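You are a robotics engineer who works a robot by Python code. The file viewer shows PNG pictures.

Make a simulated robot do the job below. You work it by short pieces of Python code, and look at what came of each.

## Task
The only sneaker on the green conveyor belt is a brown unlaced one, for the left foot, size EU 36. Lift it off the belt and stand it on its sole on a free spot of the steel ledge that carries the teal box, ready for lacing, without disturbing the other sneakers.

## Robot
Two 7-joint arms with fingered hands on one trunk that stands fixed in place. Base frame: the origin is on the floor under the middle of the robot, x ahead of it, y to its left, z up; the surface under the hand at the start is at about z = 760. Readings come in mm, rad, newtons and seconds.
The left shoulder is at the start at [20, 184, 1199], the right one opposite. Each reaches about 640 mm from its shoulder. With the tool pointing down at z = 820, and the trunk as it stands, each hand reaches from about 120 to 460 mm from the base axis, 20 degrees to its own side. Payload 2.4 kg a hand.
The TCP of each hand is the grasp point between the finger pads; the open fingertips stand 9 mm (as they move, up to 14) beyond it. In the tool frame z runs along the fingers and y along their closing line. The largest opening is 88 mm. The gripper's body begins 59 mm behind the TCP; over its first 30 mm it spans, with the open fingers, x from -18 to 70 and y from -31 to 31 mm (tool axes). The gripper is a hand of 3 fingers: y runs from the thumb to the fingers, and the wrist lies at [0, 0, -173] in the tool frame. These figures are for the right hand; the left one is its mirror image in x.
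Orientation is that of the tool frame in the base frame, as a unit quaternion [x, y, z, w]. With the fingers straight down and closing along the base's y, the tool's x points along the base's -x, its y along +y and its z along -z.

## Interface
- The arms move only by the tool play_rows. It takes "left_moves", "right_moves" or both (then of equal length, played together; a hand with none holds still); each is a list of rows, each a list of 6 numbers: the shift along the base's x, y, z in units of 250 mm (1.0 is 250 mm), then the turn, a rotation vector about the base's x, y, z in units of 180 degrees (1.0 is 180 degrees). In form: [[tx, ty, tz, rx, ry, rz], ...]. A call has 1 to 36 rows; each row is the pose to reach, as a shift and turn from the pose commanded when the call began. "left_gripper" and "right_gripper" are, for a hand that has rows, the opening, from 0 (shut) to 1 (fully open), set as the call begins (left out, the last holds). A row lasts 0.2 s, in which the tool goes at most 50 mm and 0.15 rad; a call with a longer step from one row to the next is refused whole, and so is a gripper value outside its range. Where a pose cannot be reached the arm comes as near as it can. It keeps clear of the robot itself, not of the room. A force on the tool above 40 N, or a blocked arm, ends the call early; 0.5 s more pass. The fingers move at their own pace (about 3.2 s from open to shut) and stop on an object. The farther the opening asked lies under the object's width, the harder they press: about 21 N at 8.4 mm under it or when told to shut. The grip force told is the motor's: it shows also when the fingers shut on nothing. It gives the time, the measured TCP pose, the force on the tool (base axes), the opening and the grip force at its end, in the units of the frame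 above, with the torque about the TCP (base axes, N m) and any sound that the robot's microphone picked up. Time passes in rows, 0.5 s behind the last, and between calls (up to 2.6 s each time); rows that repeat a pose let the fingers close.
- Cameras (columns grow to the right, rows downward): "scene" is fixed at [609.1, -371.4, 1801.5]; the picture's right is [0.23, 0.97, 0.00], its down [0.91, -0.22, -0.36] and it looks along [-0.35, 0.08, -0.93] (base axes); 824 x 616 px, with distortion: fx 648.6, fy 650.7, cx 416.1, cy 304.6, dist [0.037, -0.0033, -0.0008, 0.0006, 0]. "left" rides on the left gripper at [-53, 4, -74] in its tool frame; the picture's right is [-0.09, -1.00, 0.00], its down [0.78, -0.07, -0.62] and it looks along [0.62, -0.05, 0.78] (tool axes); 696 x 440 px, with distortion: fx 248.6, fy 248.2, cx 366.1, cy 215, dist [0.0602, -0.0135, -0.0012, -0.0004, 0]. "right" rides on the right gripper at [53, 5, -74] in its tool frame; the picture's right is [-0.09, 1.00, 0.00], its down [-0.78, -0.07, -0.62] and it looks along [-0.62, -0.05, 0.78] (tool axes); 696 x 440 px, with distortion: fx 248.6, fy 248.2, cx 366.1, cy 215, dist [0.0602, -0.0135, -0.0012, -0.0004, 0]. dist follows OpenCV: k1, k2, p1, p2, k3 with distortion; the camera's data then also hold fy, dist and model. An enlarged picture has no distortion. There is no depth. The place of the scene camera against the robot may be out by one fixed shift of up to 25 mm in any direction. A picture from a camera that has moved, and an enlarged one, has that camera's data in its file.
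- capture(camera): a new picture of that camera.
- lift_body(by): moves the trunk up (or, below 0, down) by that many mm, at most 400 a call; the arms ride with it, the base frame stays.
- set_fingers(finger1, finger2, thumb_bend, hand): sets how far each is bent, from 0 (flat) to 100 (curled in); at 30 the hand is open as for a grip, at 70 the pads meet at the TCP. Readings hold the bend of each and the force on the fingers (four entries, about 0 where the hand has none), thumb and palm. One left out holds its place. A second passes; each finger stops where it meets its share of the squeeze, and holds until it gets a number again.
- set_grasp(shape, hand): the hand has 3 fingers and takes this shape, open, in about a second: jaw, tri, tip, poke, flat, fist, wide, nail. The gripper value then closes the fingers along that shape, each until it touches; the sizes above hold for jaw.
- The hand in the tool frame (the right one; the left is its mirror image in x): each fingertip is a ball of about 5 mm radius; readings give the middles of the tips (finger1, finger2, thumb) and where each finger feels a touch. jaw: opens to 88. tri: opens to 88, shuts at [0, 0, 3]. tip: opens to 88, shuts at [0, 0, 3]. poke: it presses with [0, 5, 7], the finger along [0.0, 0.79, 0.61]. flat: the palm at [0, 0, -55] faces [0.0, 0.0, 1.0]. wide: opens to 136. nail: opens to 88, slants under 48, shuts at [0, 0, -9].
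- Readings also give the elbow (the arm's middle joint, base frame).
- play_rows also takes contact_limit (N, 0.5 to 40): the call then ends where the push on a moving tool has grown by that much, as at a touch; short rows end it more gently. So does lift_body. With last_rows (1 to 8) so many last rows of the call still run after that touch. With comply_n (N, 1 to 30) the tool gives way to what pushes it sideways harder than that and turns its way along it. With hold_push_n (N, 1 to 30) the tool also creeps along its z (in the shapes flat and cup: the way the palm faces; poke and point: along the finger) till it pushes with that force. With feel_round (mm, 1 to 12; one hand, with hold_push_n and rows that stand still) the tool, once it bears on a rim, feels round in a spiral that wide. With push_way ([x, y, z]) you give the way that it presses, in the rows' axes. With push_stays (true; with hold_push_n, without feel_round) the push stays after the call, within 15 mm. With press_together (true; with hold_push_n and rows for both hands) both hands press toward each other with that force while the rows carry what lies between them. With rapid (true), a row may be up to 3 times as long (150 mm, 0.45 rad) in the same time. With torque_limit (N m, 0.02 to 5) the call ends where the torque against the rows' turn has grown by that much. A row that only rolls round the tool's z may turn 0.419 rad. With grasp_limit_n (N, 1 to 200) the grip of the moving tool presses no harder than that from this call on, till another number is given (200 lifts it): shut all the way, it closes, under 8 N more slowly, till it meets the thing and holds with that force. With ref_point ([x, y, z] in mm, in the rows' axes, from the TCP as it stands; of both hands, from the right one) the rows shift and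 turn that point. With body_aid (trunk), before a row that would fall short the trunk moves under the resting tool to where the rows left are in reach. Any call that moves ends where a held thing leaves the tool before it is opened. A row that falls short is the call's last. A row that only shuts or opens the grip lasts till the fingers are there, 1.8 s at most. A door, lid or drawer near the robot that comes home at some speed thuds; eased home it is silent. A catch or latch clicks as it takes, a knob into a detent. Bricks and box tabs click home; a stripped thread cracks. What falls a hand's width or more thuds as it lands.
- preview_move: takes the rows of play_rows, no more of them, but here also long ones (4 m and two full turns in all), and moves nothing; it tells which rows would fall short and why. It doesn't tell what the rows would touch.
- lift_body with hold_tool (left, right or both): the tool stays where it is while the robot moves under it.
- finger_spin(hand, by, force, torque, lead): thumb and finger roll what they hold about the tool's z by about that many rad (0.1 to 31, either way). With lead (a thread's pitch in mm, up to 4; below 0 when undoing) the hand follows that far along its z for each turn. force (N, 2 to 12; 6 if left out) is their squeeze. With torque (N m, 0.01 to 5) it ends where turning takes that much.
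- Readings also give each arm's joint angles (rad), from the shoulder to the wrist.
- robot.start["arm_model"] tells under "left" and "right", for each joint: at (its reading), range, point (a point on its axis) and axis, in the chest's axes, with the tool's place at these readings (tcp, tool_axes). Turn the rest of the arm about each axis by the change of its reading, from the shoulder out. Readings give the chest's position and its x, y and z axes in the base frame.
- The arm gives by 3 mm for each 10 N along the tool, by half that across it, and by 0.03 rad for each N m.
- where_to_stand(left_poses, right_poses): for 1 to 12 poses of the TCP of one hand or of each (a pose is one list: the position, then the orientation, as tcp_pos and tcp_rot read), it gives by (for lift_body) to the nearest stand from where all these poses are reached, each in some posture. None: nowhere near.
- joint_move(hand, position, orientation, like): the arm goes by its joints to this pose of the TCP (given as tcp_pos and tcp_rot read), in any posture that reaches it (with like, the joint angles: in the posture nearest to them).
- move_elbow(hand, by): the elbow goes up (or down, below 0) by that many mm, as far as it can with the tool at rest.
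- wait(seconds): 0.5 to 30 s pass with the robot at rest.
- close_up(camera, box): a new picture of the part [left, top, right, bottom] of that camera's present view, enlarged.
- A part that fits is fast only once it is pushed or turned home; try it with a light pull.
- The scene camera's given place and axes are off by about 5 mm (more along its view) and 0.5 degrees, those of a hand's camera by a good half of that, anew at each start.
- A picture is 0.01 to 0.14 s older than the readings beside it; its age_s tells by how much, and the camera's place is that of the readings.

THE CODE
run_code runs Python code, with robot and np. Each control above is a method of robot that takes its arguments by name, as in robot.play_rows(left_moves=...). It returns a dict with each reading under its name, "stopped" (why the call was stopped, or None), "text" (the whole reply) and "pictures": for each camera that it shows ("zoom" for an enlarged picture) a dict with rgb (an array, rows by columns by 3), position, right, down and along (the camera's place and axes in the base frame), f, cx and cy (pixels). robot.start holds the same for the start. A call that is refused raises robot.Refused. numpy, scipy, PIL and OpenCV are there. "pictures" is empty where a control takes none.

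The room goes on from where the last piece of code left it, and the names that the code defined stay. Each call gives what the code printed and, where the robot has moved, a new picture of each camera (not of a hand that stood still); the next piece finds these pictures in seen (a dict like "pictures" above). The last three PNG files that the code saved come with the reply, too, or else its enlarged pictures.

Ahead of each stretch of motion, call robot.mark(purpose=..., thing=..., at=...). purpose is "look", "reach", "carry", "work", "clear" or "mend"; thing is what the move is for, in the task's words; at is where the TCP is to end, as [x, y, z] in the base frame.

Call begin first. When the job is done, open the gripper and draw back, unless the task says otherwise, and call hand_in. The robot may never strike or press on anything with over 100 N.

Request:
begin()

```text
The code runs in /workdir/runs/start0.
time: 0.0
left_tcp_pos: [275.7, -17.2, 949.4]
left_tcp_rot: [0.0, 1.0, 0.0, 0.0]
left_wrist_force: [0.3, 0.4, 0.0]
left_moment: [0.03, -0.01, -0.01]
left_grip_width: 87.7
left_finger_force: 0.1
left_shape: jaw
left_bend: [30.0, 30.0, 30.0]
left_finger forces: [0.0, 0.0, 0.0, 0.1, 0.1, 0.1]
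left_fingertips: [[-7.5, 48.5, 2.7], [8.4, 48.9, 2.2], [0.3, -49.5, 2.2]]
left_joint angles: [1.782, 0.045, 1.03, 1.758, 1.705, 1.018, 0.045]
left_elbow: [256.2, 172.7, 1236.8]
right_tcp_pos: [26.0, -466.4, 971.8]
right_tcp_rot: [-0.001, 1.0, -0.001, 0.0]
right_wrist_force: [0.1, -0.5, 0.3]
right_moment: [0.0, 0.02, 0.01]
right_grip_width: 87.9
right_finger_force: 0.0
right_shape: jaw
right_bend: [30.0, 30.0, 30.0]
right_finger forces: [0.1, 0.1, 0.1, 0.1, 0.0, 0.1]
right_fingertips: [[8.1, 48.5, 3.9], [-8.5, 49.4, 3.9], [0.2, -49.7, 3.1]]
right_joint angles: [2.213, 0.716, -1.37, 2.035, -1.792, 0.81, -1.04]
right_elbow: [152.8, -362.3, 1290.9]
trunk travel left (down, up): [-412.0, 418.0]
chest position: [0.8, 0.0, 1199.2]
chest axes: [[1.0, 0.0002, -0.0002], [-0.0002, 1.0, 0.0002], [0.0002, -0.0002, 1.0]]
at 0 s; pictures: scene, right, left
```

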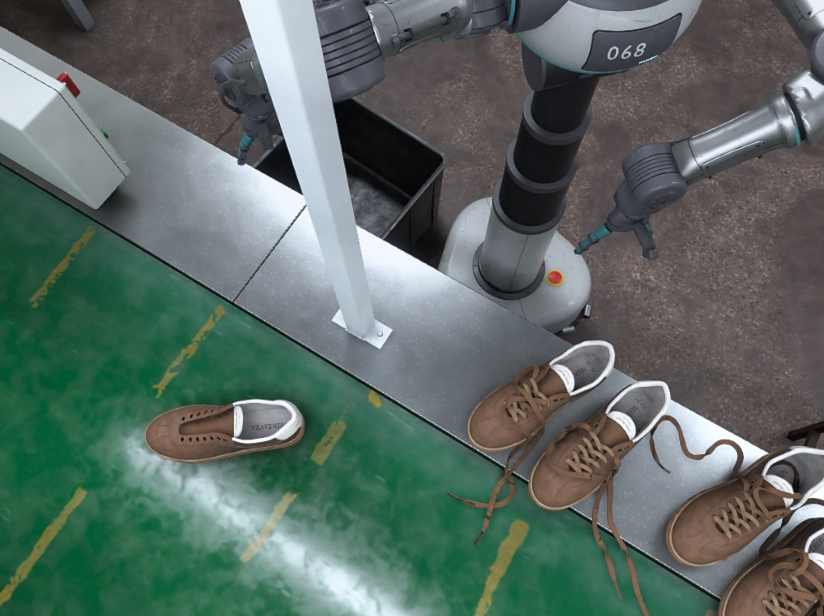

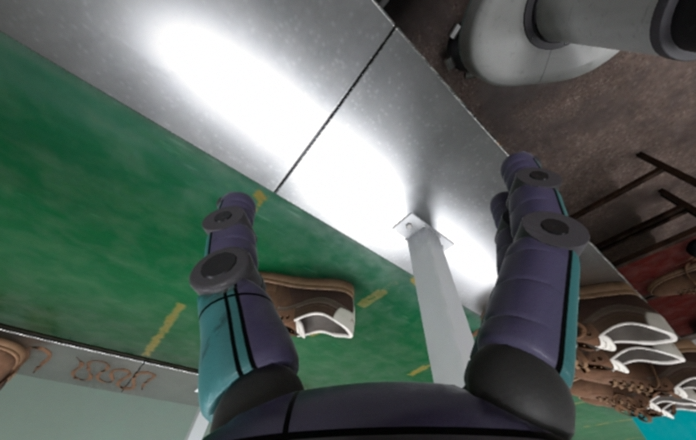

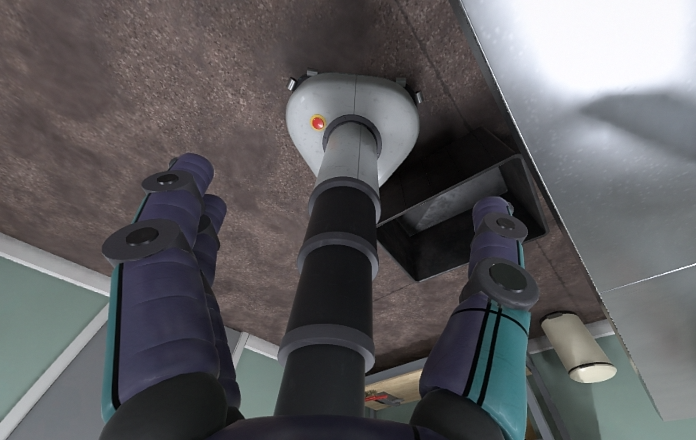

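```python
import numpy as np, cv2, json
from PIL import Image
s=robot.start
print(s.keys())
for k,p in s['pictures'].items():
    print(k,{a:(b if a!='rgb' else b.shape) for a,b in p.items()})
print(json.dumps(s['arm_model'],default=lambda o:o.tolist()))
r=robot.capture(camera='scene')
print(r['text'])
sc0=r['pictures']['scene']
z=robot.close_up(camera='scene',box=[120,350,340,515])
print(z['text'])
z1=z['pictures']['zoom']
print({a:(b if a!='rgb' else b.shape) for a,b in z1.items()})
z=robot.close_up(camera='right',box=[230,240,390,360])
z2=z['pictures']['zoom']
z=robot.close_up(camera='right',box=[540,260,696,440])
z3=z['pictures']['zoom']
```

```text
dict_keys(['stopped', 'text', 'time', 'left_tcp_pos', 'left_tcp_rot', 'left_wrist_force', 'left_moment', 'left_grip_width', 'left_finger_force', 'left_shape', 'left_bend', 'left_finger forces', 'left_fingertips', 'left_joint angles', 'left_elbow', 'right_tcp_pos', 'right_tcp_rot', 'right_wrist_force', 'right_moment', 'right_grip_width', 'right_finger_force', 'right_shape', 'right_bend', 'right_finger forces', 'right_fingertips', 'right_joint angles', 'right_elbow', 'trunk travel left (down, up)', 'chest position', 'chest axes', 'pictures', 'arm_model'])
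scene {'position': array([ 609.1, -371.4, 1801.5]), 'right': array([0.2316, 0.9728, 0.    ]), 'down': array([ 0.9089, -0.2164, -0.3565]), 'along': array([-0.3468,  0.0826, -0.9343]), 'f': 648.6, 'cx': 416.1, 'cy': 304.6, 'fy': 650.7, 'dist': array([ 0.037 , -0.0033, -0.0008,  0.0006,  0.    ]), 'model': 'radial', 'age_s': 0.039, 'rgb': (616, 824, 3)}
right {'position': array([ -26.5, -463. , 1044.6]), 'right': array([ 8.360e-02,  9.965e-01, -7.000e-04]), 'down': array([ 0.7798, -0.0649,  0.6227]), 'along': array([ 0.6205, -0.0526, -0.7825]), 'f': 248.6, 'cx': 366.1, 'cy': 215.0, 'fy': 248.2, 'dist': array([ 0.0602, -0.0135, -0.0012, -0.0004,  0.    ]), 'model': 'radial', 'age_s': 0.025, 'rgb': (440, 696, 3)}
left {'position': array([ 328.7,  -12.7, 1024.3]), 'right': array([ 8.580e-02, -9.964e-01,  3.000e-04]), 'down': array([-0.7812, -0.0671,  0.6206]), 'along': array([-0.6183, -0.0535, -0.7841]), 'f': 248.6, 'cx': 366.1, 'cy': 215.0, 'fy': 248.2, 'dist': array([ 0.0602, -0.0135, -0.0012, -0.0004,  0.    ]), 'model': 'radial', 'age_s': 0.044, 'rgb': (440, 696, 3)}
{"left": {"at": [1.78198, 0.04555, 1.02974, 1.7579, 1.70449, 1.01735, 0.04538], "range": [[-1.15192, 2.96706], [-0.40143, 2.56563], [-2.56563, 2.56563], [0.03491, 2.51327], [-2.86234, 2.86234], [-2.00713, 2.00713], [-3.00197, 3.00197]], "point": [[19.7, 123.4, 0.2], [19.7, 184.5, 0.2], [89.8, 187.8, 15.3], [257.2, 173.0, 37.4], [280.4, 109.9, 3.2], [274.7, -17.7, -75.7], [274.7, -17.7, -130.7]], "axis": [[0.0, -1.0, 0.0002], [-0.2099, 0.0002, 0.9777], [-0.9767, -0.0455, -0.2097], [0.157, 0.5144, -0.8431], [0.0381, 0.8499, 0.5256], [0.999, -0.045, 0.0004], [-0.0004, 0.0, 1.0]], "slides": [false, false, false, false, false, false, false], "tcp": [274.7, -17.7, -248.8], "tool_axes": [[-1.0, -0.0004, -0.0004], [-0.0004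, 1.0, 0.0], [0.0004, 0.0, -1.0]]}, "right": {"at": [2.2129, 0.71576, -1.37026, 2.0347, -1.79228, 0.81018, -1.04091], "range": [[-1.15192, 2.96706], [-0.40143, 2.56563], [-2.56563, 2.56563], [0.03491, 2.51327], [-2.86234, 2.86234], [-2.00713, 2.00713], [-3.00197, 3.00197]], "point": [[19.7, -123.0, 0.3], [19.7, -184.1, 0.3], [63.1, -231.2, 32.7], [153.9, -360.5, 94.1], [119.3, -410.5, 49.6], [25.6, -465.7, -53.9], [25.7, -465.8, -108.9]], "axis": [[0.0, -1.0, 0.0002], [0.599, -0.0001, -0.8007], [0.6042, -0.6562, 0.4521], [0.6917, 0.1502, -0.7064], [-0.6241, -0.3678, -0.6893], [0.5065, -0.8623, 0.0015], [0.0007, -0.0013, -1.0]], "slides": [false, false, false, false, false, false, false], "tcp": [25.7, -465.9, -226.9], "tool_axes": [[-1.0, -0.0012, -0.0007], [-0.0012, 1.0, -0.0013], [0.0007, -0.0013, -1.0]]}}
taken
3.74 times; it has an f, cx and cy of its own
{'position': array([ 609.1, -371.4, 1801.5]), 'right': array([0.2316, 0.9728, 0.    ]), 'down': array([ 0.9089, -0.2164, -0.3565]), 'along': array([-0.3468,  0.0826, -0.9343]), 'f': 2425.7, 'cx': 1103.7, 'cy': -168.7, 'age_s': 0.039, 'rgb': (613, 824, 3)}
at 0 s; pictures: 003_zoom.png, 004_zoom.png, 005_zoom.png
```

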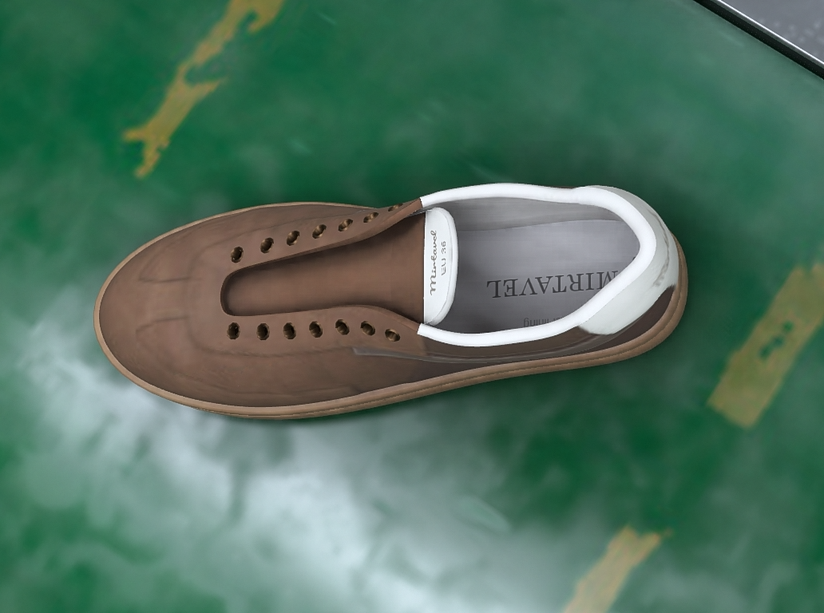

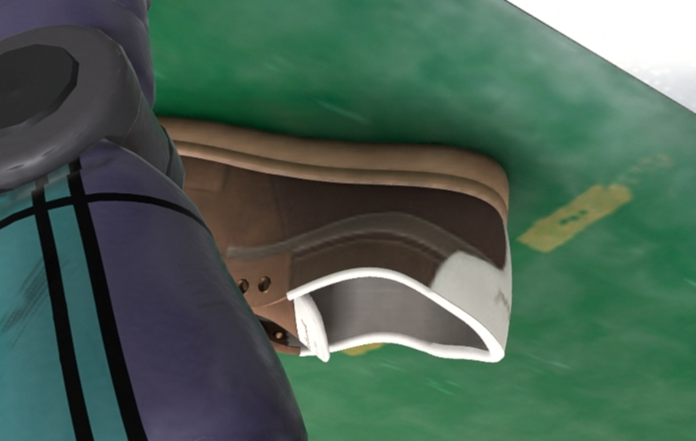

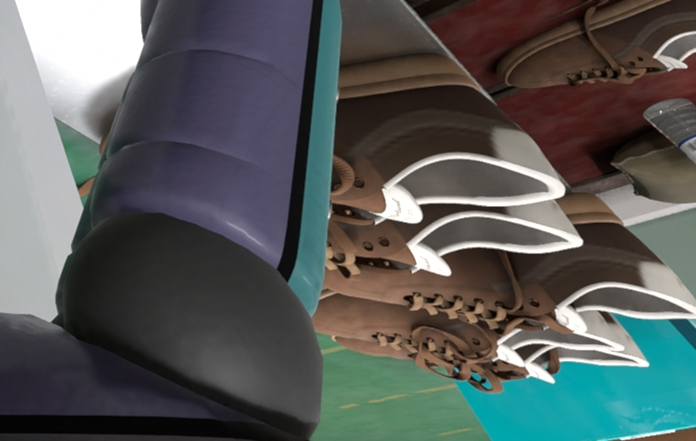

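```python
def ray(p,u,v):
    f=p['f']; fy=p.get('fy',f)
    if 'dist' in p:
        K=np.array([[f,0,p['cx']],[0,fy,p['cy']],[0,0,1.]])
        x,y=cv2.undistortPoints(np.array([[[u,v]]],float),K,np.array(p['dist'],float))[0,0]
    else:
        x=(u-p['cx'])/f; y=(v-p['cy'])/fy
    d=np.array(p['right'])*x+np.array(p['down'])*y+np.array(p['along'])
    return np.array(p['position'],float),d/np.linalg.norm(d)
def onz(p,u,v,z):
    o,d=ray(p,u,v); return o+d*(z-o[2])/d[2]
def tri(*obs):
    A=np.zeros((3,3));b=np.zeros(3);R=[]
    for p,u,v in obs:
        o,d=ray(p,u,v);M=np.eye(3)-np.outer(d,d);A+=M;b+=M@o;R.append((o,M))
    X=np.linalg.solve(A,b)
    return X.round(1),[round(float(np.linalg.norm(M@(X-o))),1) for o,M in R]
def proj(p,X):
    X=np.atleast_2d(np.array(X,float))-p['position']
    c=np.stack([X@p['right'],X@p['down'],X@p['along']],1)
    f=p['f']; fy=p.get('fy',f)
    K=np.array([[f,0,p['cx']],[0,fy,p['cy']],[0,0,1.]])
    d=np.array(p.get('dist',np.zeros(5)),float)
    return cv2.projectPoints(c,np.zeros(3),np.zeros(3),K,d)[0][:,0]
np.set_printoptions(suppress=True,precision=3)
z4=robot.close_up(camera='scene',box=[200,180,440,360])['pictures']['zoom']
z5=robot.close_up(camera='right',box=[240,10,500,260])['pictures']['zoom']
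z6=robot.close_up(camera='scene',box=[320,220,660,500])['pictures']['zoom']
for z in (z4,z5,z6): print(z['rgb'].shape)
```

```text
(613, 824, 3)
(441, 696, 3)
(613, 824, 3)
at 0 s; pictures: 006_zoom.png, 007_zoom.png, 008_zoom.png
```

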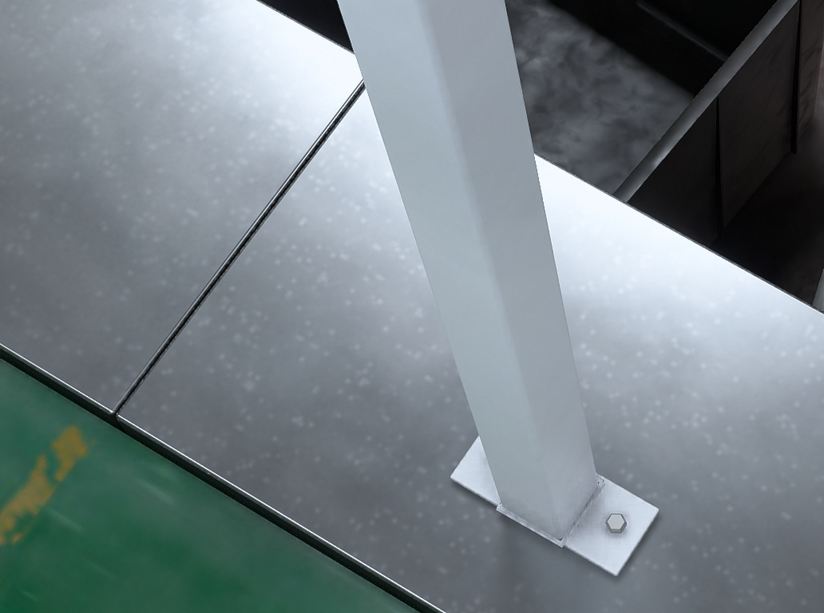

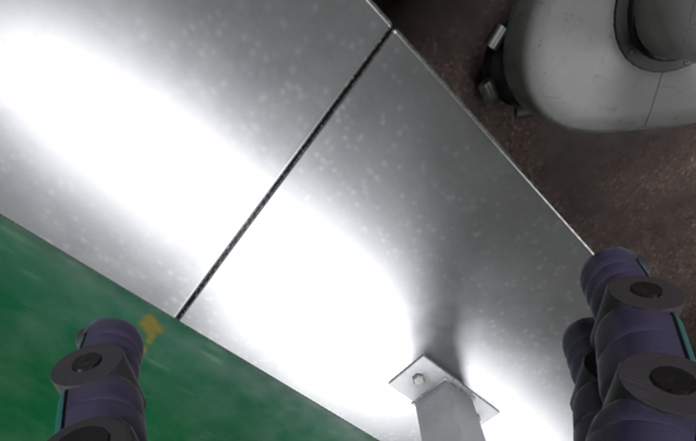

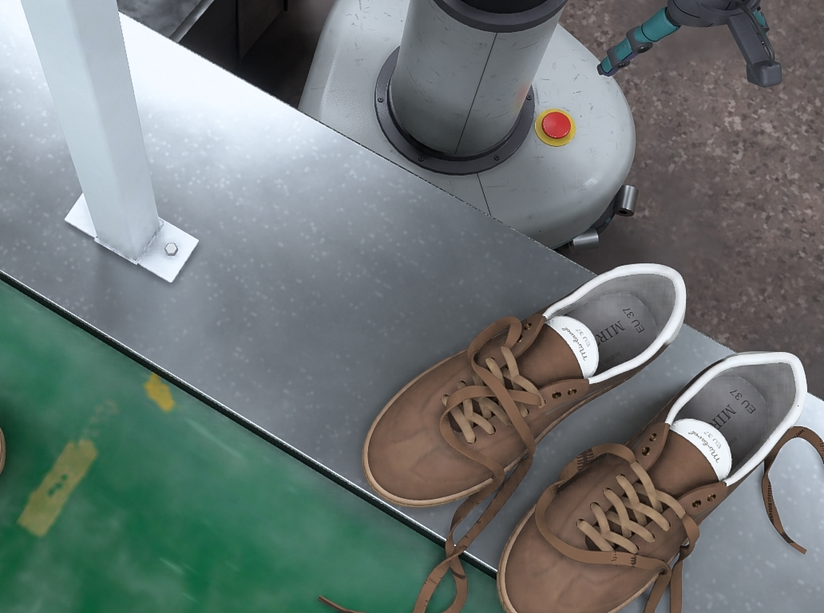

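```python
S=s['pictures']['scene'];Rr=s['pictures']['right'];L=s['pictures']['left']
from scipy.spatial.transform import Rotation as Rot
def tips(r,h):
    R=Rot.from_quat(r[h+'_tcp_rot']).as_matrix()
    return np.array(r[h+'_tcp_pos'])+np.array(r[h+'_fingertips'])@R.T
print('left tips',tips(s,'left'),proj(S,tips(s,'left')),proj(z6,tips(s,'left')))
print('right tips',tips(s,'right'),proj(S,tips(s,'right')))
print('seam belt end',tri((z4,116,414),(z5,178,319)))
print('plate corner a',tri((z4,451,477),(z5,389,383)))
print('plate corner c',tri((z4,659,509),(z5,499,411)))
print('collar front near(robot side)',tri((z1,421,202),(z2,289,295)))
print('collar front far',tri((z1,419,329),(z2,301,352)))
print('heel top',tri((z1,650,245),(z2,499,355)))
for z in (760,750,770):
    print(z,'seam',onz(z4,116,414,z),onz(z5,178,319,z),onz(z5,393,28,z))
    print('plate',onz(z4,451,477,z),onz(z5,389,383,z),onz(z4,659,509,z),onz(z5,499,411,z))
z7=robot.close_up(camera='scene',box=[200,90,320,180])['pictures']['zoom']
z8=robot.close_up(camera='scene',box=[560,180,680,270])['pictures']['zoom']
print(proj(z7,tips(s,'right')),proj(z8,tips(s,'left')))
```

```text
left tips [[283.2  31.3 946.7]
 [267.3  31.7 947.2]
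 [275.4 -66.7 947.2]] [[634.295 250.135]
 [630.867 240.297]
 [567.86  259.637]] [[728.856  66.414]
 [721.345  44.915]
 [584.027  86.883]]
right tips [[  17.803 -417.924  967.803]
 [  34.401 -416.991  967.801]
 [  25.899 -516.106  968.799]] [[295.148 151.235]
 [297.65  160.362]
 [230.54  168.24 ]]
seam belt end (array([ 145.6, -589. ,  768.8]), [7.7, 7.7])
plate corner a (array([ 220.5, -434.8,  767.7]), [9.7, 9.7])
plate corner c (array([ 262.3, -338.8,  766.1]), [10.5, 10.5])
collar front near(robot side) (array([ 340. , -598.8,  835.9]), [8.3, 8.3])
collar front far (array([ 390.4, -606.5,  835.5]), [8.4, 8.4])
heel top (array([ 382.1, -511.9,  844.9]), [9.5, 9.5])
760 seam [ 144.575 -583.183  760.   ] [ 150.601 -601.536  760.   ] [ -13.421 -437.712  760.   ]
plate [ 216.69  -425.466  760.   ] [ 228.44  -443.942  760.   ] [ 257.069 -328.42   760.   ] [ 269.874 -347.02   760.   ]
750 seam [ 140.115 -585.217  750.   ] [ 156.824 -606.404  750.   ] [ -12.961 -436.824  750.   ]
plate [ 212.922 -425.985  750.   ] [ 237.398 -443.272  750.   ] [ 253.689 -328.007  750.   ] [ 280.287 -342.945  750.   ]
770 seam [ 149.035 -581.15   770.   ] [ 144.378 -596.668  770.   ] [ -13.88  -438.601  770.   ]
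plate [ 220.457 -424.947  770.   ] [ 219.482 -444.612  770.   ] [ 260.449 -328.832  770.   ] [ 259.46  -351.096  770.   ]
[[650.635 415.255]
 [667.539 477.225]
 [209.582 532.459]] [[510.249 477.447]
 [486.889 410.581]
 [ 59.811 541.109]]
at 0 s; pictures: 009_zoom.png, 010_zoom.png
```

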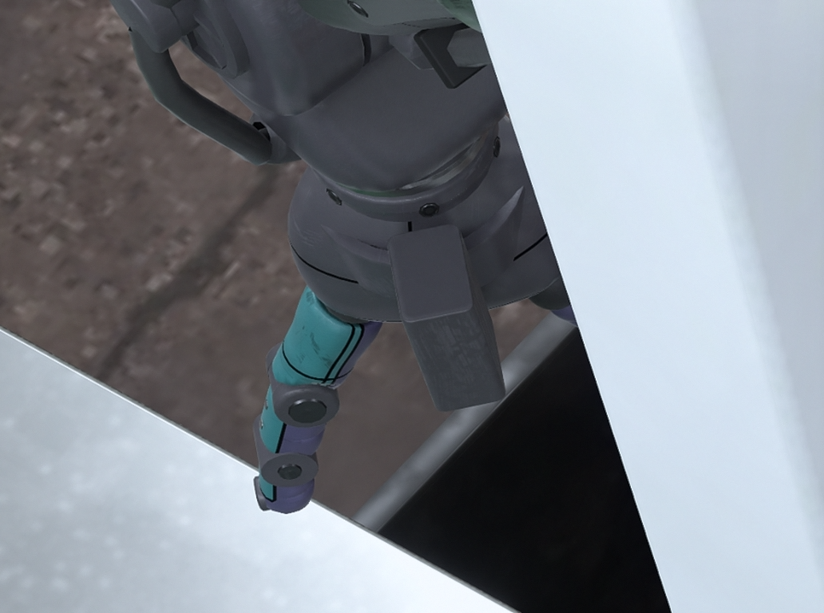

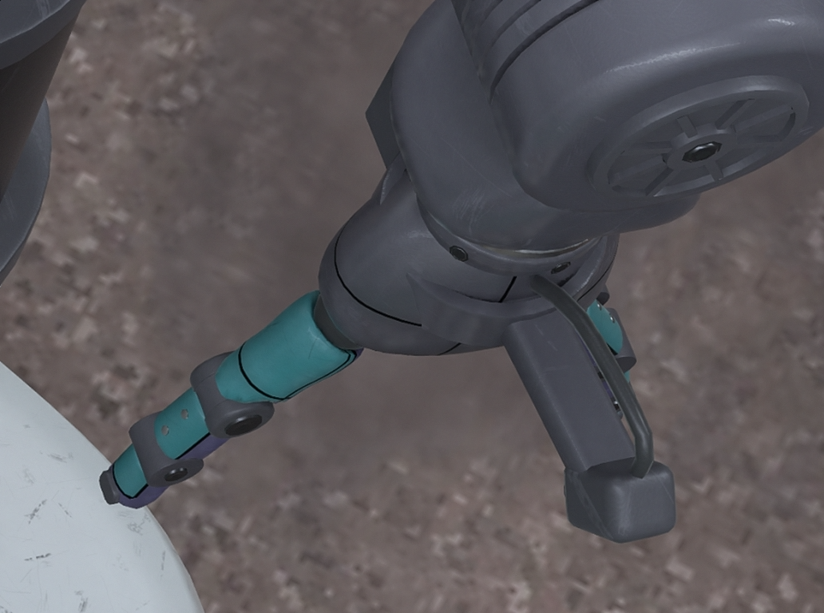

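```python
from scipy.optimize import least_squares
def adj(p,x):
    q=dict(p); R=Rot.from_rotvec(np.radians(x[3:6])).as_matrix()
    q['position']=np.array(p['position'])+x[:3]
    for k in('right','down','along'): q[k]=R@np.array(p[k])
    return q
pairs=[((z4,116,414),(z5,178,319)),((z4,451,477),(z5,389,383)),((z4,659,509),(z5,499,411)),((z1,421,202),(z2,289,295)),((z1,419,329),(z2,301,352))]
known=[((z7,285,495),tips(s,'right')[2]),((z8,130,487),tips(s,'left')[2])]
def res(x):
    r=[]
    for (a,b) in pairs:
        o1,d1=ray(adj(a[0],x[:6]),*a[1:]);o2,d2=ray(adj(b[0],x[6:]),*b[1:])
        n=np.cross(d1,d2);n/=np.linalg.norm(n); r.append((o1-o2)@n/1.0)
    for a,X in known:
        o,d=ray(adj(a[0],x[:6]),*a[1:]); r+=list(((X-o)-d*((X-o)@d))/1.5)
    r+=list(x[:3]/14)+list(x[3:6]/0.4)+list(x[6:9]/2)+list(x[9:]/0.25)
    return np.array(r)
o=least_squares(res,np.zeros(12),diff_step=None,x_scale=1,method='lm'); XS=o.x;print(XS,o.fun)
A=lambda p:adj(p,XS[:6]); B=lambda p:adj(p,XS[6:])
for a,b in pairs+[((z1,650,245),(z2,499,355))]: print(tri((A(a[0]),*a[1:]),(B(b[0]),*b[1:])))
```

```text
[  5.815 -14.814   0.269  -0.261  -0.072  -0.143  -0.659   0.206   0.541
   0.012   0.015   0.056] [ 0.229  0.222 -0.507 -0.081  0.083 -0.354 -0.054  0.258  0.151  0.018
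 -0.053  0.415 -1.058  0.019 -0.652 -0.179 -0.357 -0.33   0.103  0.27
  0.049  0.061  0.223]
(array([ 150.6, -601.7,  759.4]), [0.1, 0.1])
(array([ 225. , -443.7,  763.5]), [0.1, 0.1])
(array([ 265.7, -347.5,  763.6]), [0.3, 0.3])
(array([ 347.8, -609.9,  832.8]), [0.0, 0.0])
(array([ 398.4, -617.5,  833.1]), [0.0, 0.0])
(array([ 389.1, -521.6,  842.7]), [0.2, 0.2])
at 0 s; pictures: none, as the robot has not moved
```

```python
print('belt mark',tri((A(z1),712,403),(B(z2),521,241)),tri((A(z1),748,425),(B(z2),549,252)))
def topmap(p,z,x0,x1,y0,y1,sc=1.0):
    xs=np.arange(x1,x0,-1/sc);ys=np.arange(y1,y0,-1/sc)
    X,Y=np.meshgrid(xs,ys,indexing='ij')
    P=np.stack([X.ravel(),Y.ravel(),np.full(X.size,z)],1)
    uv=proj(p,P).reshape(X.shape+(2,)).astype(np.float32)
    im=cv2.remap(p['rgb'],uv[...,0],uv[...,1],cv2.INTER_LINEAR)
    for x in range(int(np.ceil(x0/100))*100,x1,100):
        r=int((x1-x)*sc);cv2.line(im,(0,r),(im.shape[1],r),(255,255,0),1);cv2.putText(im,'x%d'%x,(2,r-2),0,0.4,(255,0,0),1)
    for y in range(int(np.ceil(y0/100))*100,y1,100):
        c=int((y1-y)*sc);cv2.line(im,(c,0),(c,im.shape[0]),(255,255,0),1);cv2.putText(im,'y%d'%y,(c+2,12),0,0.4,(255,0,0),1)
    return im
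Image.fromarray(topmap(A(S),760,-350,750,-1000,300,0.8)).save('map.png')
print('post base',[onz(A(z4),u,v,764) for u,v in[(500,508),(560,541),(598,483)]])
print('ledge belt edge',[onz(A(z4),u,v,760) for u,v in[(0,345),(445,612)]],onz(A(z6),497,570,760))
print('ledge near edge',[onz(A(z4),u,v,760) for u,v in[(258,0),(823,314)]],onz(A(z6),595,273,760),onz(B(z5),393,28,760))
print('toe',onz(A(z1),94,315,785),'heel',onz(A(z1),688,285,775))
z9=robot.close_up(camera='scene',box=[0,0,320,240])['pictures']['zoom']
Image.fromarray(z9['rgb']).save('z9.png')
```

```text
belt mark (array([ 440.9, -519.7,  753.8]), [0.1, 0.1]) (array([ 453.5, -505.7,  753.8]), [0.8, 0.8])
post base [array([ 246.785, -423.392,  764.   ]), array([ 270.46 , -398.136,  764.   ]), array([ 245.406, -373.627,  764.   ])]
ledge belt edge [array([  99.41 , -654.082,  760.   ]), array([ 291.426, -460.072,  760.   ])] [ 553.899 -196.749  760.   ]
ledge near edge [array([ -70.241, -493.891,  760.   ]), array([ 181.609, -242.263,  760.   ])] [361.236 -59.918 760.   ] [ -14.155 -437.385  760.   ]
toe [ 349.978 -760.302  785.   ] heel [ 393.74  -518.176  775.   ]
at 0 s; pictures: map.png, z9.png
```

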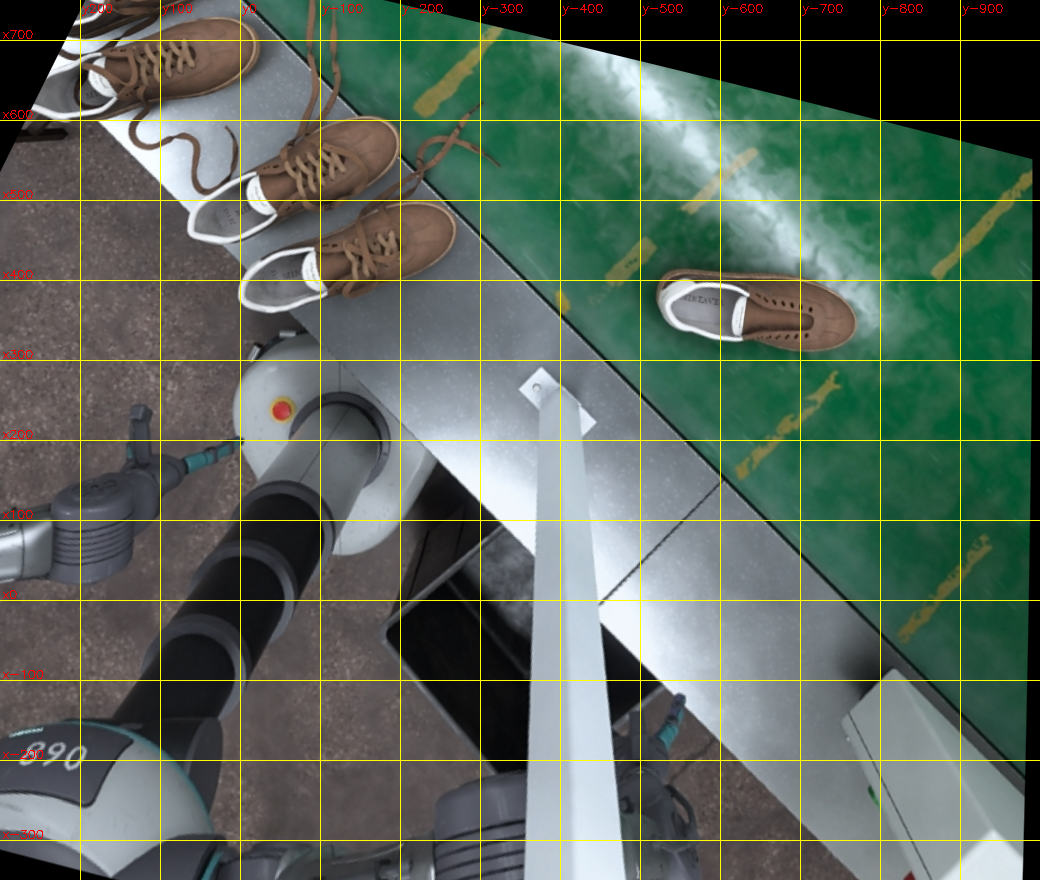

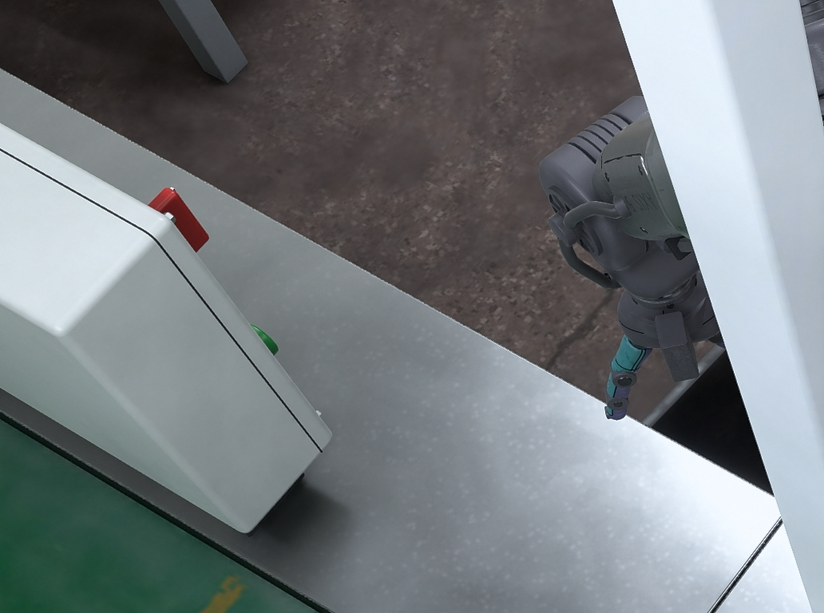

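```python
za=robot.close_up(camera='right',box=[120,170,400,420])['pictures']['zoom']
zb=robot.close_up(camera='scene',box=[200,0,520,200])['pictures']['zoom']
zc=robot.close_up(camera='scene',box=[560,0,824,270])['pictures']['zoom']
Rt=Rot.from_quat(s['right_tcp_rot']).as_matrix();Pt=np.array(s['right_tcp_pos'])
def on_toolx(p,u,v,x):
    o,d=ray(p,u,v);o=Rt.T@(o-Pt);d=Rt.T@d;return o+d*(x-o[0])/d[0]
print('thumb',on_toolx(Rr,219,268,8),on_toolx(Rr,224,218,7),on_toolx(Rr,237,205,0))
print('f1',on_toolx(Rr,551,231,16),on_toolx(Rr,536,177,15),on_toolx(Rr,520,166,8))
print('cam in z7',proj(A(z7),Rr['position']),proj(A(z7),[[26,-466.4,971.8+k] for k in(59,91,118,173)]))
# collar rim by curve matching
near_s=np.array([(421,202),(440,199),(460,193),(480,190),(500,189),(520,190),(540,193),(560,194),(580,195),(600,198),(620,207),(638,222),(648,243)],float)
far_s=np.array([(419,329),(440,336),(460,339),(480,340),(500,338),(520,335),(540,332),(560,326),(580,316),(600,300),(620,283),(638,265)],float)
near_r=np.array([(289,295),(310,287),(330,279),(350,274),(370,272),(390,274),(410,282),(430,294),(450,308),(470,320),(488,335),(499,353)],float)
far_r=np.array([(301,352),(330,348),(350,342),(370,339),(390,339),(410,344),(430,350),(450,353),(470,354),(490,358)],float)
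def dens(c,n=30): return np.concatenate([np.linspace(c[i],c[i+1],n,endpoint=False) for i in range(len(c)-1)])
rim={}
for nm,cs,cr in(('near',near_s,near_r),('far',far_s,far_r)):
    out=[]
    for a in cs:
        best=min((tri((A(z1),*a),(B(z2),*b)) for b in dens(cr)),key=lambda t:t[1][0]);out.append(best[0]);print(nm,a,best)
    rim[nm]=np.array(out)
```

```text
thumb [  8.    -35.654 -33.245] [  7.    -44.518 -12.161] [  0.    -50.396   4.863]
f1 [ 16.     36.521 -35.793] [ 15.     44.916 -14.415] [ 8.    51.463  4.053]
cam in z7 [[409.617  25.207]] [[ 447.081  275.573]
 [ 411.648  178.713]
 [ 379.838   91.761]
 [ 308.919 -102.102]]
near [421. 202.] (array([ 347.8, -609.9,  832.8]), [0.0, 0.0])
near [440. 199.] (array([ 347.6, -602.9,  830.2]), [0.1, 0.1])
near [460. 193.] (array([ 346.5, -595.1,  827.9]), [0.0, 0.0])
near [480. 190.] (array([ 346.5, -587.4,  825.6]), [0.0, 0.0])
near [500. 189.] (array([ 347.6, -579.8,  824. ]), [0.0, 0.0])
near [520. 190.] (array([ 349.7, -572. ,  823.1]), [0.0, 0.0])
near [540. 193.] (array([ 353. , -564.2,  823.5]), [0.0, 0.0])
near [560. 194.] (array([ 356. , -555.9,  826.3]), [0.0, 0.0])
near [580. 195.] (array([ 359.4, -547.3,  830.5]), [0.0, 0.0])
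near [600. 198.] (array([ 363.7, -538.9,  834.7]), [0.0, 0.0])
near [620. 207.] (array([ 369.8, -531.3,  837.1]), [0.0, 0.0])
near [638. 222.] (array([ 378.2, -524.9,  839.9]), [0.0, 0.0])
near [648. 243.] (array([ 387.9, -522.2,  841.6]), [0.0, 0.0])
far [419. 329.] (array([ 398.4, -617.5,  833.1]), [0.0, 0.0])
far [440. 336.] (array([ 402.4, -610.6,  830.2]), [0.1, 0.1])
far [460. 339.] (array([ 405. , -603.5,  827.7]), [0.0, 0.0])
far [480. 340.] (array([ 406.6, -596.5,  825. ]), [0.1, 0.1])
far [500. 338.] (array([ 407.4, -588.8,  823.6]), [0.0, 0.0])
far [520. 335.] (array([ 408.1, -580.8,  823.5]), [0.0, 0.0])
far [540. 332.] (array([ 409.1, -572.6,  824.7]), [0.0, 0.0])
far [560. 326.] (array([ 409.1, -564.1,  827.3]), [0.1, 0.1])
far [580. 316.] (array([ 407.7, -555.1,  830.4]), [0.0, 0.0])
far [600. 300.] (array([ 404. , -545.7,  833.7]), [0.0, 0.0])
far [620. 283.] (array([ 399.8, -536.5,  836.5]), [0.1, 0.1])
far [638. 265.] (array([ 395.4, -527.7,  840.6]), [0.0, 0.0])
at 0 s; pictures: 012_zoom.png, 013_zoom.png, 014_zoom.png
```

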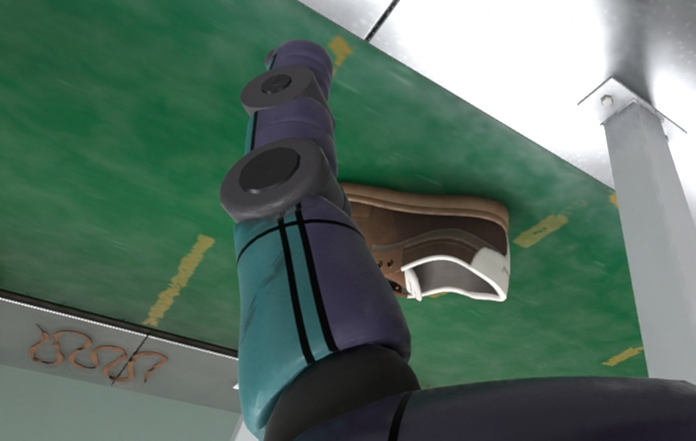

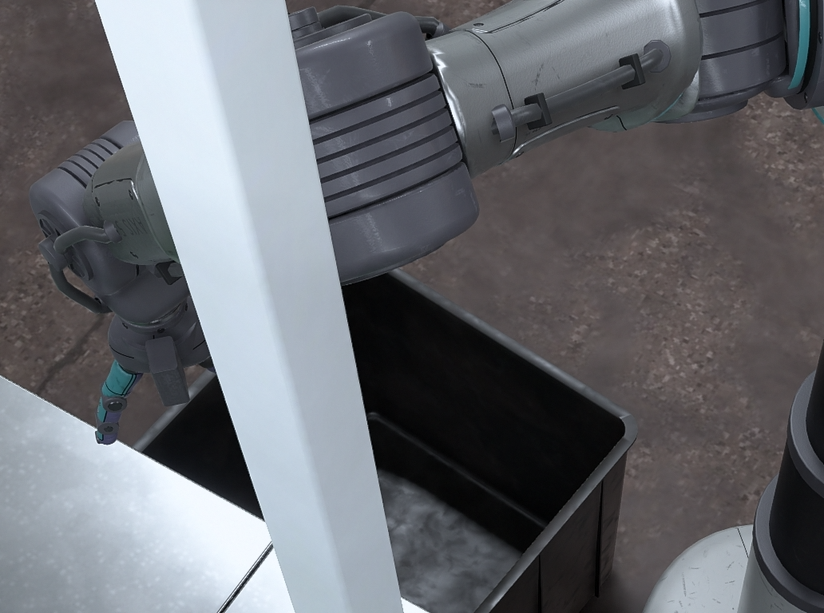

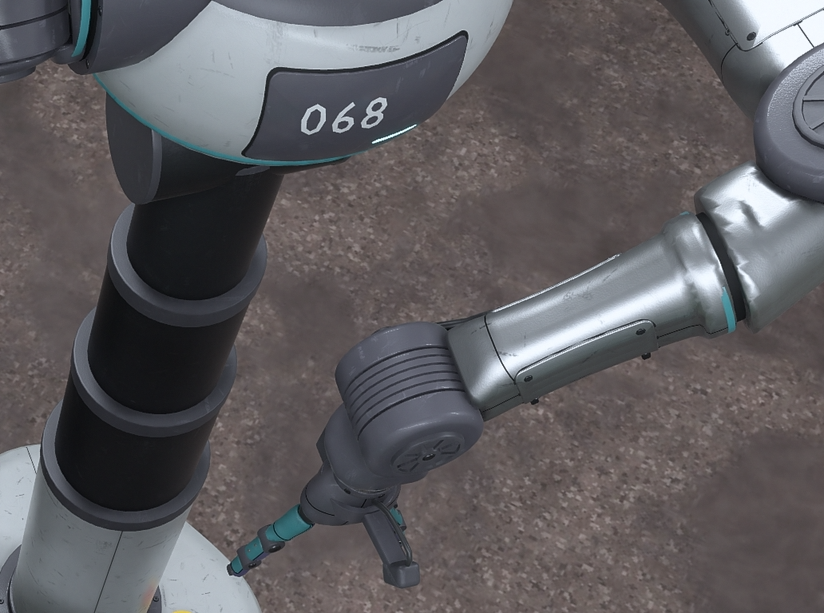

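```python
M=s['arm_model']['right'];q0=np.array(M['at']);PT=np.array(M['point']);AX=np.array(M['axis']);AX/=np.linalg.norm(AX,axis=1)[:,None];RG=np.array(M['range'])
def fk(q,cz=1199.2):
    R=np.eye(3);t=np.zeros(3);pts=[];axs=[]
    for i in range(7):
        pts.append(R@PT[i]+t);axs.append(R@AX[i])
        Ri=Rot.from_rotvec(AX[i]*(q[i]-q0[i])).as_matrix()
        t=R@(PT[i]-Ri@PT[i])+t;R=R@Ri
    c=np.array([0.8,0,cz])
    return R@np.array(M['tcp'])+t+c,R@np.array(M['tool_axes']).T,np.array(pts)+c,np.array(axs)
print(fk(q0)[:2],Rt)
def swivel(pts):
    S_,E,W=pts[1],pts[3],pts[5];a=(W-S_)/np.linalg.norm(W-S_)
    up=np.array([0,0,1.])-a*a[2];up/=np.linalg.norm(up);rt=np.cross(a,up);e=E-S_
    return np.degrees(np.arctan2(e@rt,e@up))
def ik(P,R,cz,sw=None,seed=q0,w=0.01):
    def f(q):
        p,r,pts,_=fk(q,cz)
        o=list(p-P)+list(200*Rot.from_matrix(r@R.T).as_rotvec())+list(w*(q-seed))
        if sw is not None:o.append(0.5*(swivel(pts)-sw))
        return o
    o=least_squares(f,np.clip(seed,RG[:,0]+1e-3,RG[:,1]-1e-3),bounds=(RG[:,0],RG[:,1]));return o.x,np.linalg.norm(o.fun[:6])
POST=np.array([246.,-398.5]);nn=np.array([1,-1])/2**.5;tt=np.array([1,1])/2**.5
def dpost(X):
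    d=np.atleast_2d(X)[:,:2]-POST
    return np.hypot(np.maximum(abs(d@nn)-18,0),np.maximum(abs(d@tt)-18,0))
def clear(q):
    p,r,pts,_=fk(q)
    return dict(up=round(dpost(np.linspace(pts[1],pts[3],15)).min()-45),el=round(dpost(pts[3])[0]-65),fore=round(dpost(np.linspace(pts[4],pts[5],15)).min()-42),wr=round(dpost(pts[5])[0]-55),hand=round(min(dpost(np.linspace(pts[5],p,10)).min()-50,dpost(p+r@[53,5,-74])[0]-25)))
print('start',swivel(fk(q0)[2]),clear(q0))
e1=np.array([-0.172,-0.985,0]);e1/=np.linalg.norm(e1);e3=np.array([0,0,1.]);e2=np.cross(e3,e1)
def toolR(pitch,roll,yaw=0):
    p,r=np.radians([pitch,roll])
    x=np.cos(p)*e1+np.sin(p)*e3;d=np.sin(p)*e1-np.cos(p)*e3
    z=np.cos(r)*d+np.sin(r)*e2
    return Rot.from_euler('z',yaw,degrees=True).as_matrix()@np.stack([x,np.cross(z,x),z],1)
G=np.array([343,-602,804.])
for pitch,roll in((30,20),(30,25),(25,20)):
  for cz in(1000,1050,1080):
    R=toolR(pitch,roll);seed=q0.copy();seed[6]-=1.5
    for sw in(-20,0,20,45,70,90):
        q,e=ik(G,R,cz,sw,seed);seed=q
        print(pitch,roll,cz,sw,q.round(2),round(e,1),fk(q,cz)[2][5].round(),clear(q))
```

```text
(array([  26.5, -465.9,  972.3]), array([[-1.   , -0.001,  0.001],
       [-0.001,  1.   , -0.001],
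       [-0.001, -0.001, -1.   ]])) [[-1.    -0.002  0.   ]
 [-0.002  1.    -0.002]
 [ 0.    -0.002 -1.   ]]
start -46.007204457277616 {'up': 31, 'el': 11, 'fore': 59, 'wr': 150, 'hand': 155}
30 20 1000 -20 [ 1.96  0.67 -0.61  0.95 -2.81  0.37 -0.91] 0.0 [ 299. -512.  945.] {'up': 12, 'el': -8, 'fore': -42, 'wr': 47, 'hand': 52}
30 20 1000 0 [ 1.98  0.69 -0.58  0.96 -2.86  0.35 -0.9 ] 2.3 [ 296. -512.  945.] {'up': 13, 'el': -7, 'fore': -42, 'wr': 47, 'hand': 52}
30 20 1000 20 [ 1.99  0.7  -0.57  0.97 -2.86  0.34 -0.92] 4.8 [ 294. -513.  945.] {'up': 13, 'el': -7, 'fore': -42, 'wr': 46, 'hand': 51}
30 20 1000 45 [ 2.01  0.72 -0.56  0.99 -2.86  0.32 -0.95] 8.0 [ 290. -514.  944.] {'up': 13, 'el': -7, 'fore': -40, 'wr': 45, 'hand': 50}
30 20 1000 70 [ 2.03  0.73 -0.55  1.01 -2.86  0.3  -0.97] 11.2 [ 287. -515.  944.] {'up': 14, 'el': -6, 'fore': -36, 'wr': 44, 'hand': 49}
30 20 1000 90 [ 2.05  0.74 -0.54  1.02 -2.86  0.29 -1.  ] 13.8 [ 284. -515.  944.] {'up': 14, 'el': -6, 'fore': -32, 'wr': 44, 'hand': 49}
30 20 1050 -20 [ 1.75  0.73 -0.46  0.82 -2.85  0.32 -0.85] 0.0 [ 299. -512.  945.] {'up': 8, 'el': -12, 'fore': -42, 'wr': 47, 'hand': 52}
30 20 1050 0 [ 1.77  0.74 -0.44  0.84 -2.86  0.3  -0.87] 2.7 [ 296. -512.  945.] {'up': 8, 'el': -12, 'fore': -42, 'wr': 47, 'hand': 52}
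30 20 1050 20 [ 1.79  0.75 -0.43  0.86 -2.86  0.28 -0.9 ] 5.5 [ 293. -513.  945.] {'up': 8, 'el': -12, 'fore': -41, 'wr': 46, 'hand': 51}
30 20 1050 45 [ 1.81  0.77 -0.41  0.89 -2.86  0.26 -0.94] 9.1 [ 289. -514.  945.] {'up': 8, 'el': -12, 'fore': -37, 'wr': 45, 'hand': 50}
30 20 1050 70 [ 1.83  0.79 -0.39  0.91 -2.86  0.24 -0.97] 12.7 [ 285. -515.  944.] {'up': 8, 'el': -12, 'fore': -32, 'wr': 44, 'hand': 49}
30 20 1050 90 [ 1.85  0.81 -0.37  0.93 -2.86  0.22 -1.  ] 15.7 [ 282. -515.  944.] {'up': 9, 'el': -11, 'fore': -28, 'wr': 43, 'hand': 48}
30 20 1080 -20 [ 1.58  0.75 -0.36  0.69 -2.86  0.32 -0.81] 0.2 [ 299. -512.  945.] {'up': 9, 'el': -11, 'fore': -42, 'wr': 47, 'hand': 52}
30 20 1080 0 [ 1.6   0.76 -0.34  0.72 -2.86  0.3  -0.84] 3.2 [ 295. -512.  945.] {'up': 8, 'el': -12, 'fore': -42, 'wr': 46, 'hand': 51}
30 20 1080 20 [ 1.62  0.78 -0.32  0.75 -2.86  0.28 -0.88] 6.2 [ 292. -513.  945.] {'up': 8, 'el': -12, 'fore': -39, 'wr': 45, 'hand': 50}
30 20 1080 45 [ 1.65  0.8  -0.3   0.78 -2.86  0.25 -0.92] 10.1 [ 288. -514.  945.] {'up': 8, 'el': -12, 'fore': -35, 'wr': 44, 'hand': 49}
30 20 1080 70 [ 1.67  0.82 -0.27  0.81 -2.86  0.22 -0.97] 14.1 [ 283. -514.  945.] {'up': 8, 'el': -12, 'fore': -30, 'wr': 43, 'hand': 48}
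30 20 1080 90 [ 1.69  0.84 -0.25  0.83 -2.86  0.2  -1.01] 17.4 [ 280. -515.  944.] {'up': 9, 'el': -11, 'fore': -25, 'wr': 42, 'hand': 47}
30 25 1000 -20 [ 1.99  0.67 -0.64  1.04 -2.42  0.27 -1.31] 0.0 [ 284. -512.  940.] {'up': 13, 'el': -7, 'fore': -42, 'wr': 41, 'hand': 46}
30 25 1000 0 [ 2.06  0.75 -0.52  1.05 -2.86  0.22 -1.02] 1.4 [ 283. -513.  940.] {'up': 15, 'el': -5, 'fore': -31, 'wr': 41, 'hand': 46}
30 25 1000 20 [ 2.08  0.76 -0.51  1.06 -2.86  0.21 -1.04] 4.1 [ 280. -513.  939.] {'up': 15, 'el': -5, 'fore': -27, 'wr': 41, 'hand': 46}
30 25 1000 45 [ 2.1   0.78 -0.5   1.07 -2.86  0.19 -1.07] 7.6 [ 276. -514.  938.] {'up': 17, 'el': -3, 'fore': -22, 'wr': 40, 'hand': 45}
30 25 1000 70 [ 2.12  0.81 -0.49  1.09 -2.86  0.17 -1.11] 11.2 [ 273. -515.  937.] {'up': 19, 'el': -1, 'fore': -17, 'wr': 40, 'hand': 45}
30 25 1000 90 [ 2.14  0.82 -0.48  1.11 -2.86  0.16 -1.14] 14.1 [ 270. -515.  936.] {'up': 21, 'el': 1, 'fore': -12, 'wr': 39, 'hand': 44}
30 25 1050 -20 [ 1.79  0.73 -0.49  0.92 -2.38  0.22 -1.34] 0.0 [ 284. -512.  940.] {'up': 8, 'el': -12, 'fore': -42, 'wr': 41, 'hand': 46}
30 25 1050 0 [ 1.84  0.81 -0.36  0.93 -2.86  0.17 -1.01] 1.6 [ 283. -513.  940.] {'up': 9, 'el': -11, 'fore': -29, 'wr': 41, 'hand': 46}
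30 25 1050 20 [ 1.86  0.83 -0.34  0.95 -2.86  0.15 -1.04] 4.7 [ 279. -513.  939.] {'up': 9, 'el': -11, 'fore': -24, 'wr': 40, 'hand': 45}
30 25 1050 45 [ 1.88  0.85 -0.31  0.97 -2.86  0.13 -1.09] 8.7 [ 275. -514.  938.] {'up': 11, 'el': -9, 'fore': -18, 'wr': 40, 'hand': 45}
30 25 1050 70 [ 1.9   0.88 -0.29  0.99 -2.86  0.1  -1.14] 12.8 [ 271. -515.  937.] {'up': 14, 'el': -6, 'fore': -12, 'wr': 39, 'hand': 44}
30 25 1050 90 [ 1.92  0.91 -0.27  1.01 -2.86  0.08 -1.18] 16.3 [ 267. -515.  936.] {'up': 17, 'el': -3, 'fore': -7, 'wr': 38, 'hand': 43}
30 25 1080 -20 [ 1.63  0.76 -0.37  0.8  -2.44  0.2  -1.26] 0.0 [ 284. -512.  940.] {'up': 8, 'el': -12, 'fore': -40, 'wr': 41, 'hand': 46}
30 25 1080 0 [ 1.67  0.83 -0.23  0.82 -2.86  0.16 -0.99] 1.9 [ 282. -513.  940.] {'up': 8, 'el': -12, 'fore': -28, 'wr': 41, 'hand': 46}
30 25 1080 20 [ 1.68  0.85 -0.21  0.84 -2.86  0.14 -1.04] 5.2 [ 279. -513.  939.] {'up': 9, 'el': -11, 'fore': -23, 'wr': 40, 'hand': 45}
30 25 1080 45 [ 1.71  0.88 -0.17  0.87 -2.86  0.11 -1.1 ] 9.6 [ 274. -514.  938.] {'up': 11, 'el': -9, 'fore': -17, 'wr': 39, 'hand': 44}
30 25 1080 70 [ 1.73  0.92 -0.13  0.9  -2.86  0.08 -1.16] 14.2 [ 269. -514.  937.] {'up': 14, 'el': -6, 'fore': -9, 'wr': 38, 'hand': 43}
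30 25 1080 90 [ 1.75  0.95 -0.1   0.92 -2.86  0.05 -1.21] 18.1 [ 265. -514.  935.] {'up': 18, 'el': -2, 'fore': -3, 'wr': 37, 'hand': 42}
25 20 1000 -20 [ 1.93  0.71 -0.6   0.85 -2.71  0.5  -0.99] 0.0 [ 297. -524.  951.] {'up': 11, 'el': -9, 'fore': -42, 'wr': 57, 'hand': 62}
25 20 1000 0 [ 1.97  0.75 -0.53  0.86 -2.86  0.47 -0.92] 1.7 [ 295. -524.  951.] {'up': 12, 'el': -8, 'fore': -35, 'wr': 57, 'hand': 62}
25 20 1000 20 [ 1.99  0.76 -0.53  0.88 -2.86  0.46 -0.94] 4.0 [ 292. -525.  951.] {'up': 12, 'el': -8, 'fore': -32, 'wr': 56, 'hand': 61}
25 20 1000 45 [ 2.01  0.77 -0.52  0.9  -2.86  0.44 -0.96] 7.0 [ 289. -526.  951.] {'up': 13, 'el': -7, 'fore': -29, 'wr': 55, 'hand': 60}
25 20 1000 70 [ 2.03  0.78 -0.51  0.92 -2.86  0.42 -0.98] 10.0 [ 286. -526.  950.] {'up': 14, 'el': -6, 'fore': -25, 'wr': 55, 'hand': 60}
25 20 1000 90 [ 2.04  0.79 -0.5   0.93 -2.86  0.41 -1.  ] 12.4 [ 283. -526.  949.] {'up': 14, 'el': -6, 'fore': -22, 'wr': 54, 'hand': 59}
25 20 1050 -20 [ 1.72  0.77 -0.44  0.72 -2.73  0.45 -0.95] 0.0 [ 297. -524.  951.] {'up': 7, 'el': -13, 'fore': -38, 'wr': 57, 'hand': 62}
25 20 1050 0 [ 1.75  0.8  -0.37  0.74 -2.86  0.42 -0.9 ] 2.0 [ 294. -524.  951.] {'up': 8, 'el': -12, 'fore': -32, 'wr': 57, 'hand': 62}
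25 20 1050 20 [ 1.76  0.81 -0.36  0.76 -2.86  0.41 -0.92] 4.6 [ 292. -525.  951.] {'up': 8, 'el': -12, 'fore': -30, 'wr': 56, 'hand': 61}
25 20 1050 45 [ 1.79  0.82 -0.35  0.79 -2.86  0.38 -0.95] 7.9 [ 288. -525.  951.] {'up': 9, 'el': -11, 'fore': -26, 'wr': 55, 'hand': 60}
25 20 1050 70 [ 1.81  0.84 -0.33  0.82 -2.86  0.36 -0.99] 11.2 [ 284. -526.  950.] {'up': 9, 'el': -11, 'fore': -22, 'wr': 54, 'hand': 59}
25 20 1050 90 [ 1.83  0.85 -0.32  0.84 -2.86  0.34 -1.01] 13.9 [ 282. -526.  950.] {'up': 10, 'el': -10, 'fore': -19, 'wr': 53, 'hand': 58}
25 20 1080 -20 [ 1.52  0.8  -0.3   0.56 -2.78  0.46 -0.88] 0.0 [ 297. -524.  951.] {'up': 10, 'el': -10, 'fore': -35, 'wr': 57, 'hand': 62}
25 20 1080 0 [ 1.56  0.82 -0.24  0.6  -2.86  0.43 -0.88] 2.4 [ 294. -524.  951.] {'up': 10, 'el': -10, 'fore': -30, 'wr': 56, 'hand': 61}
25 20 1080 20 [ 1.58  0.83 -0.23  0.64 -2.86  0.41 -0.91] 5.2 [ 291. -524.  951.] {'up': 9, 'el': -11, 'fore': -28, 'wr': 55, 'hand': 60}
25 20 1080 45 [ 1.61  0.84 -0.22  0.68 -2.86  0.38 -0.94] 8.8 [ 287. -525.  951.] {'up': 10, 'el': -10, 'fore': -24, 'wr': 54, 'hand': 59}
25 20 1080 70 [ 1.64  0.86 -0.2   0.71 -2.86  0.35 -0.98] 12.4 [ 283. -525.  950.] {'up': 10, 'el': -10, 'fore': -20, 'wr': 53, 'hand': 58}
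25 20 1080 90 [ 1.66  0.88 -0.19  0.74 -2.86  0.32 -1.01] 15.3 [ 280. -525.  950.] {'up': 11, 'el': -9, 'fore': -17, 'wr': 52, 'hand': 57}
at 0 s; pictures: none, as the robot has not moved
```

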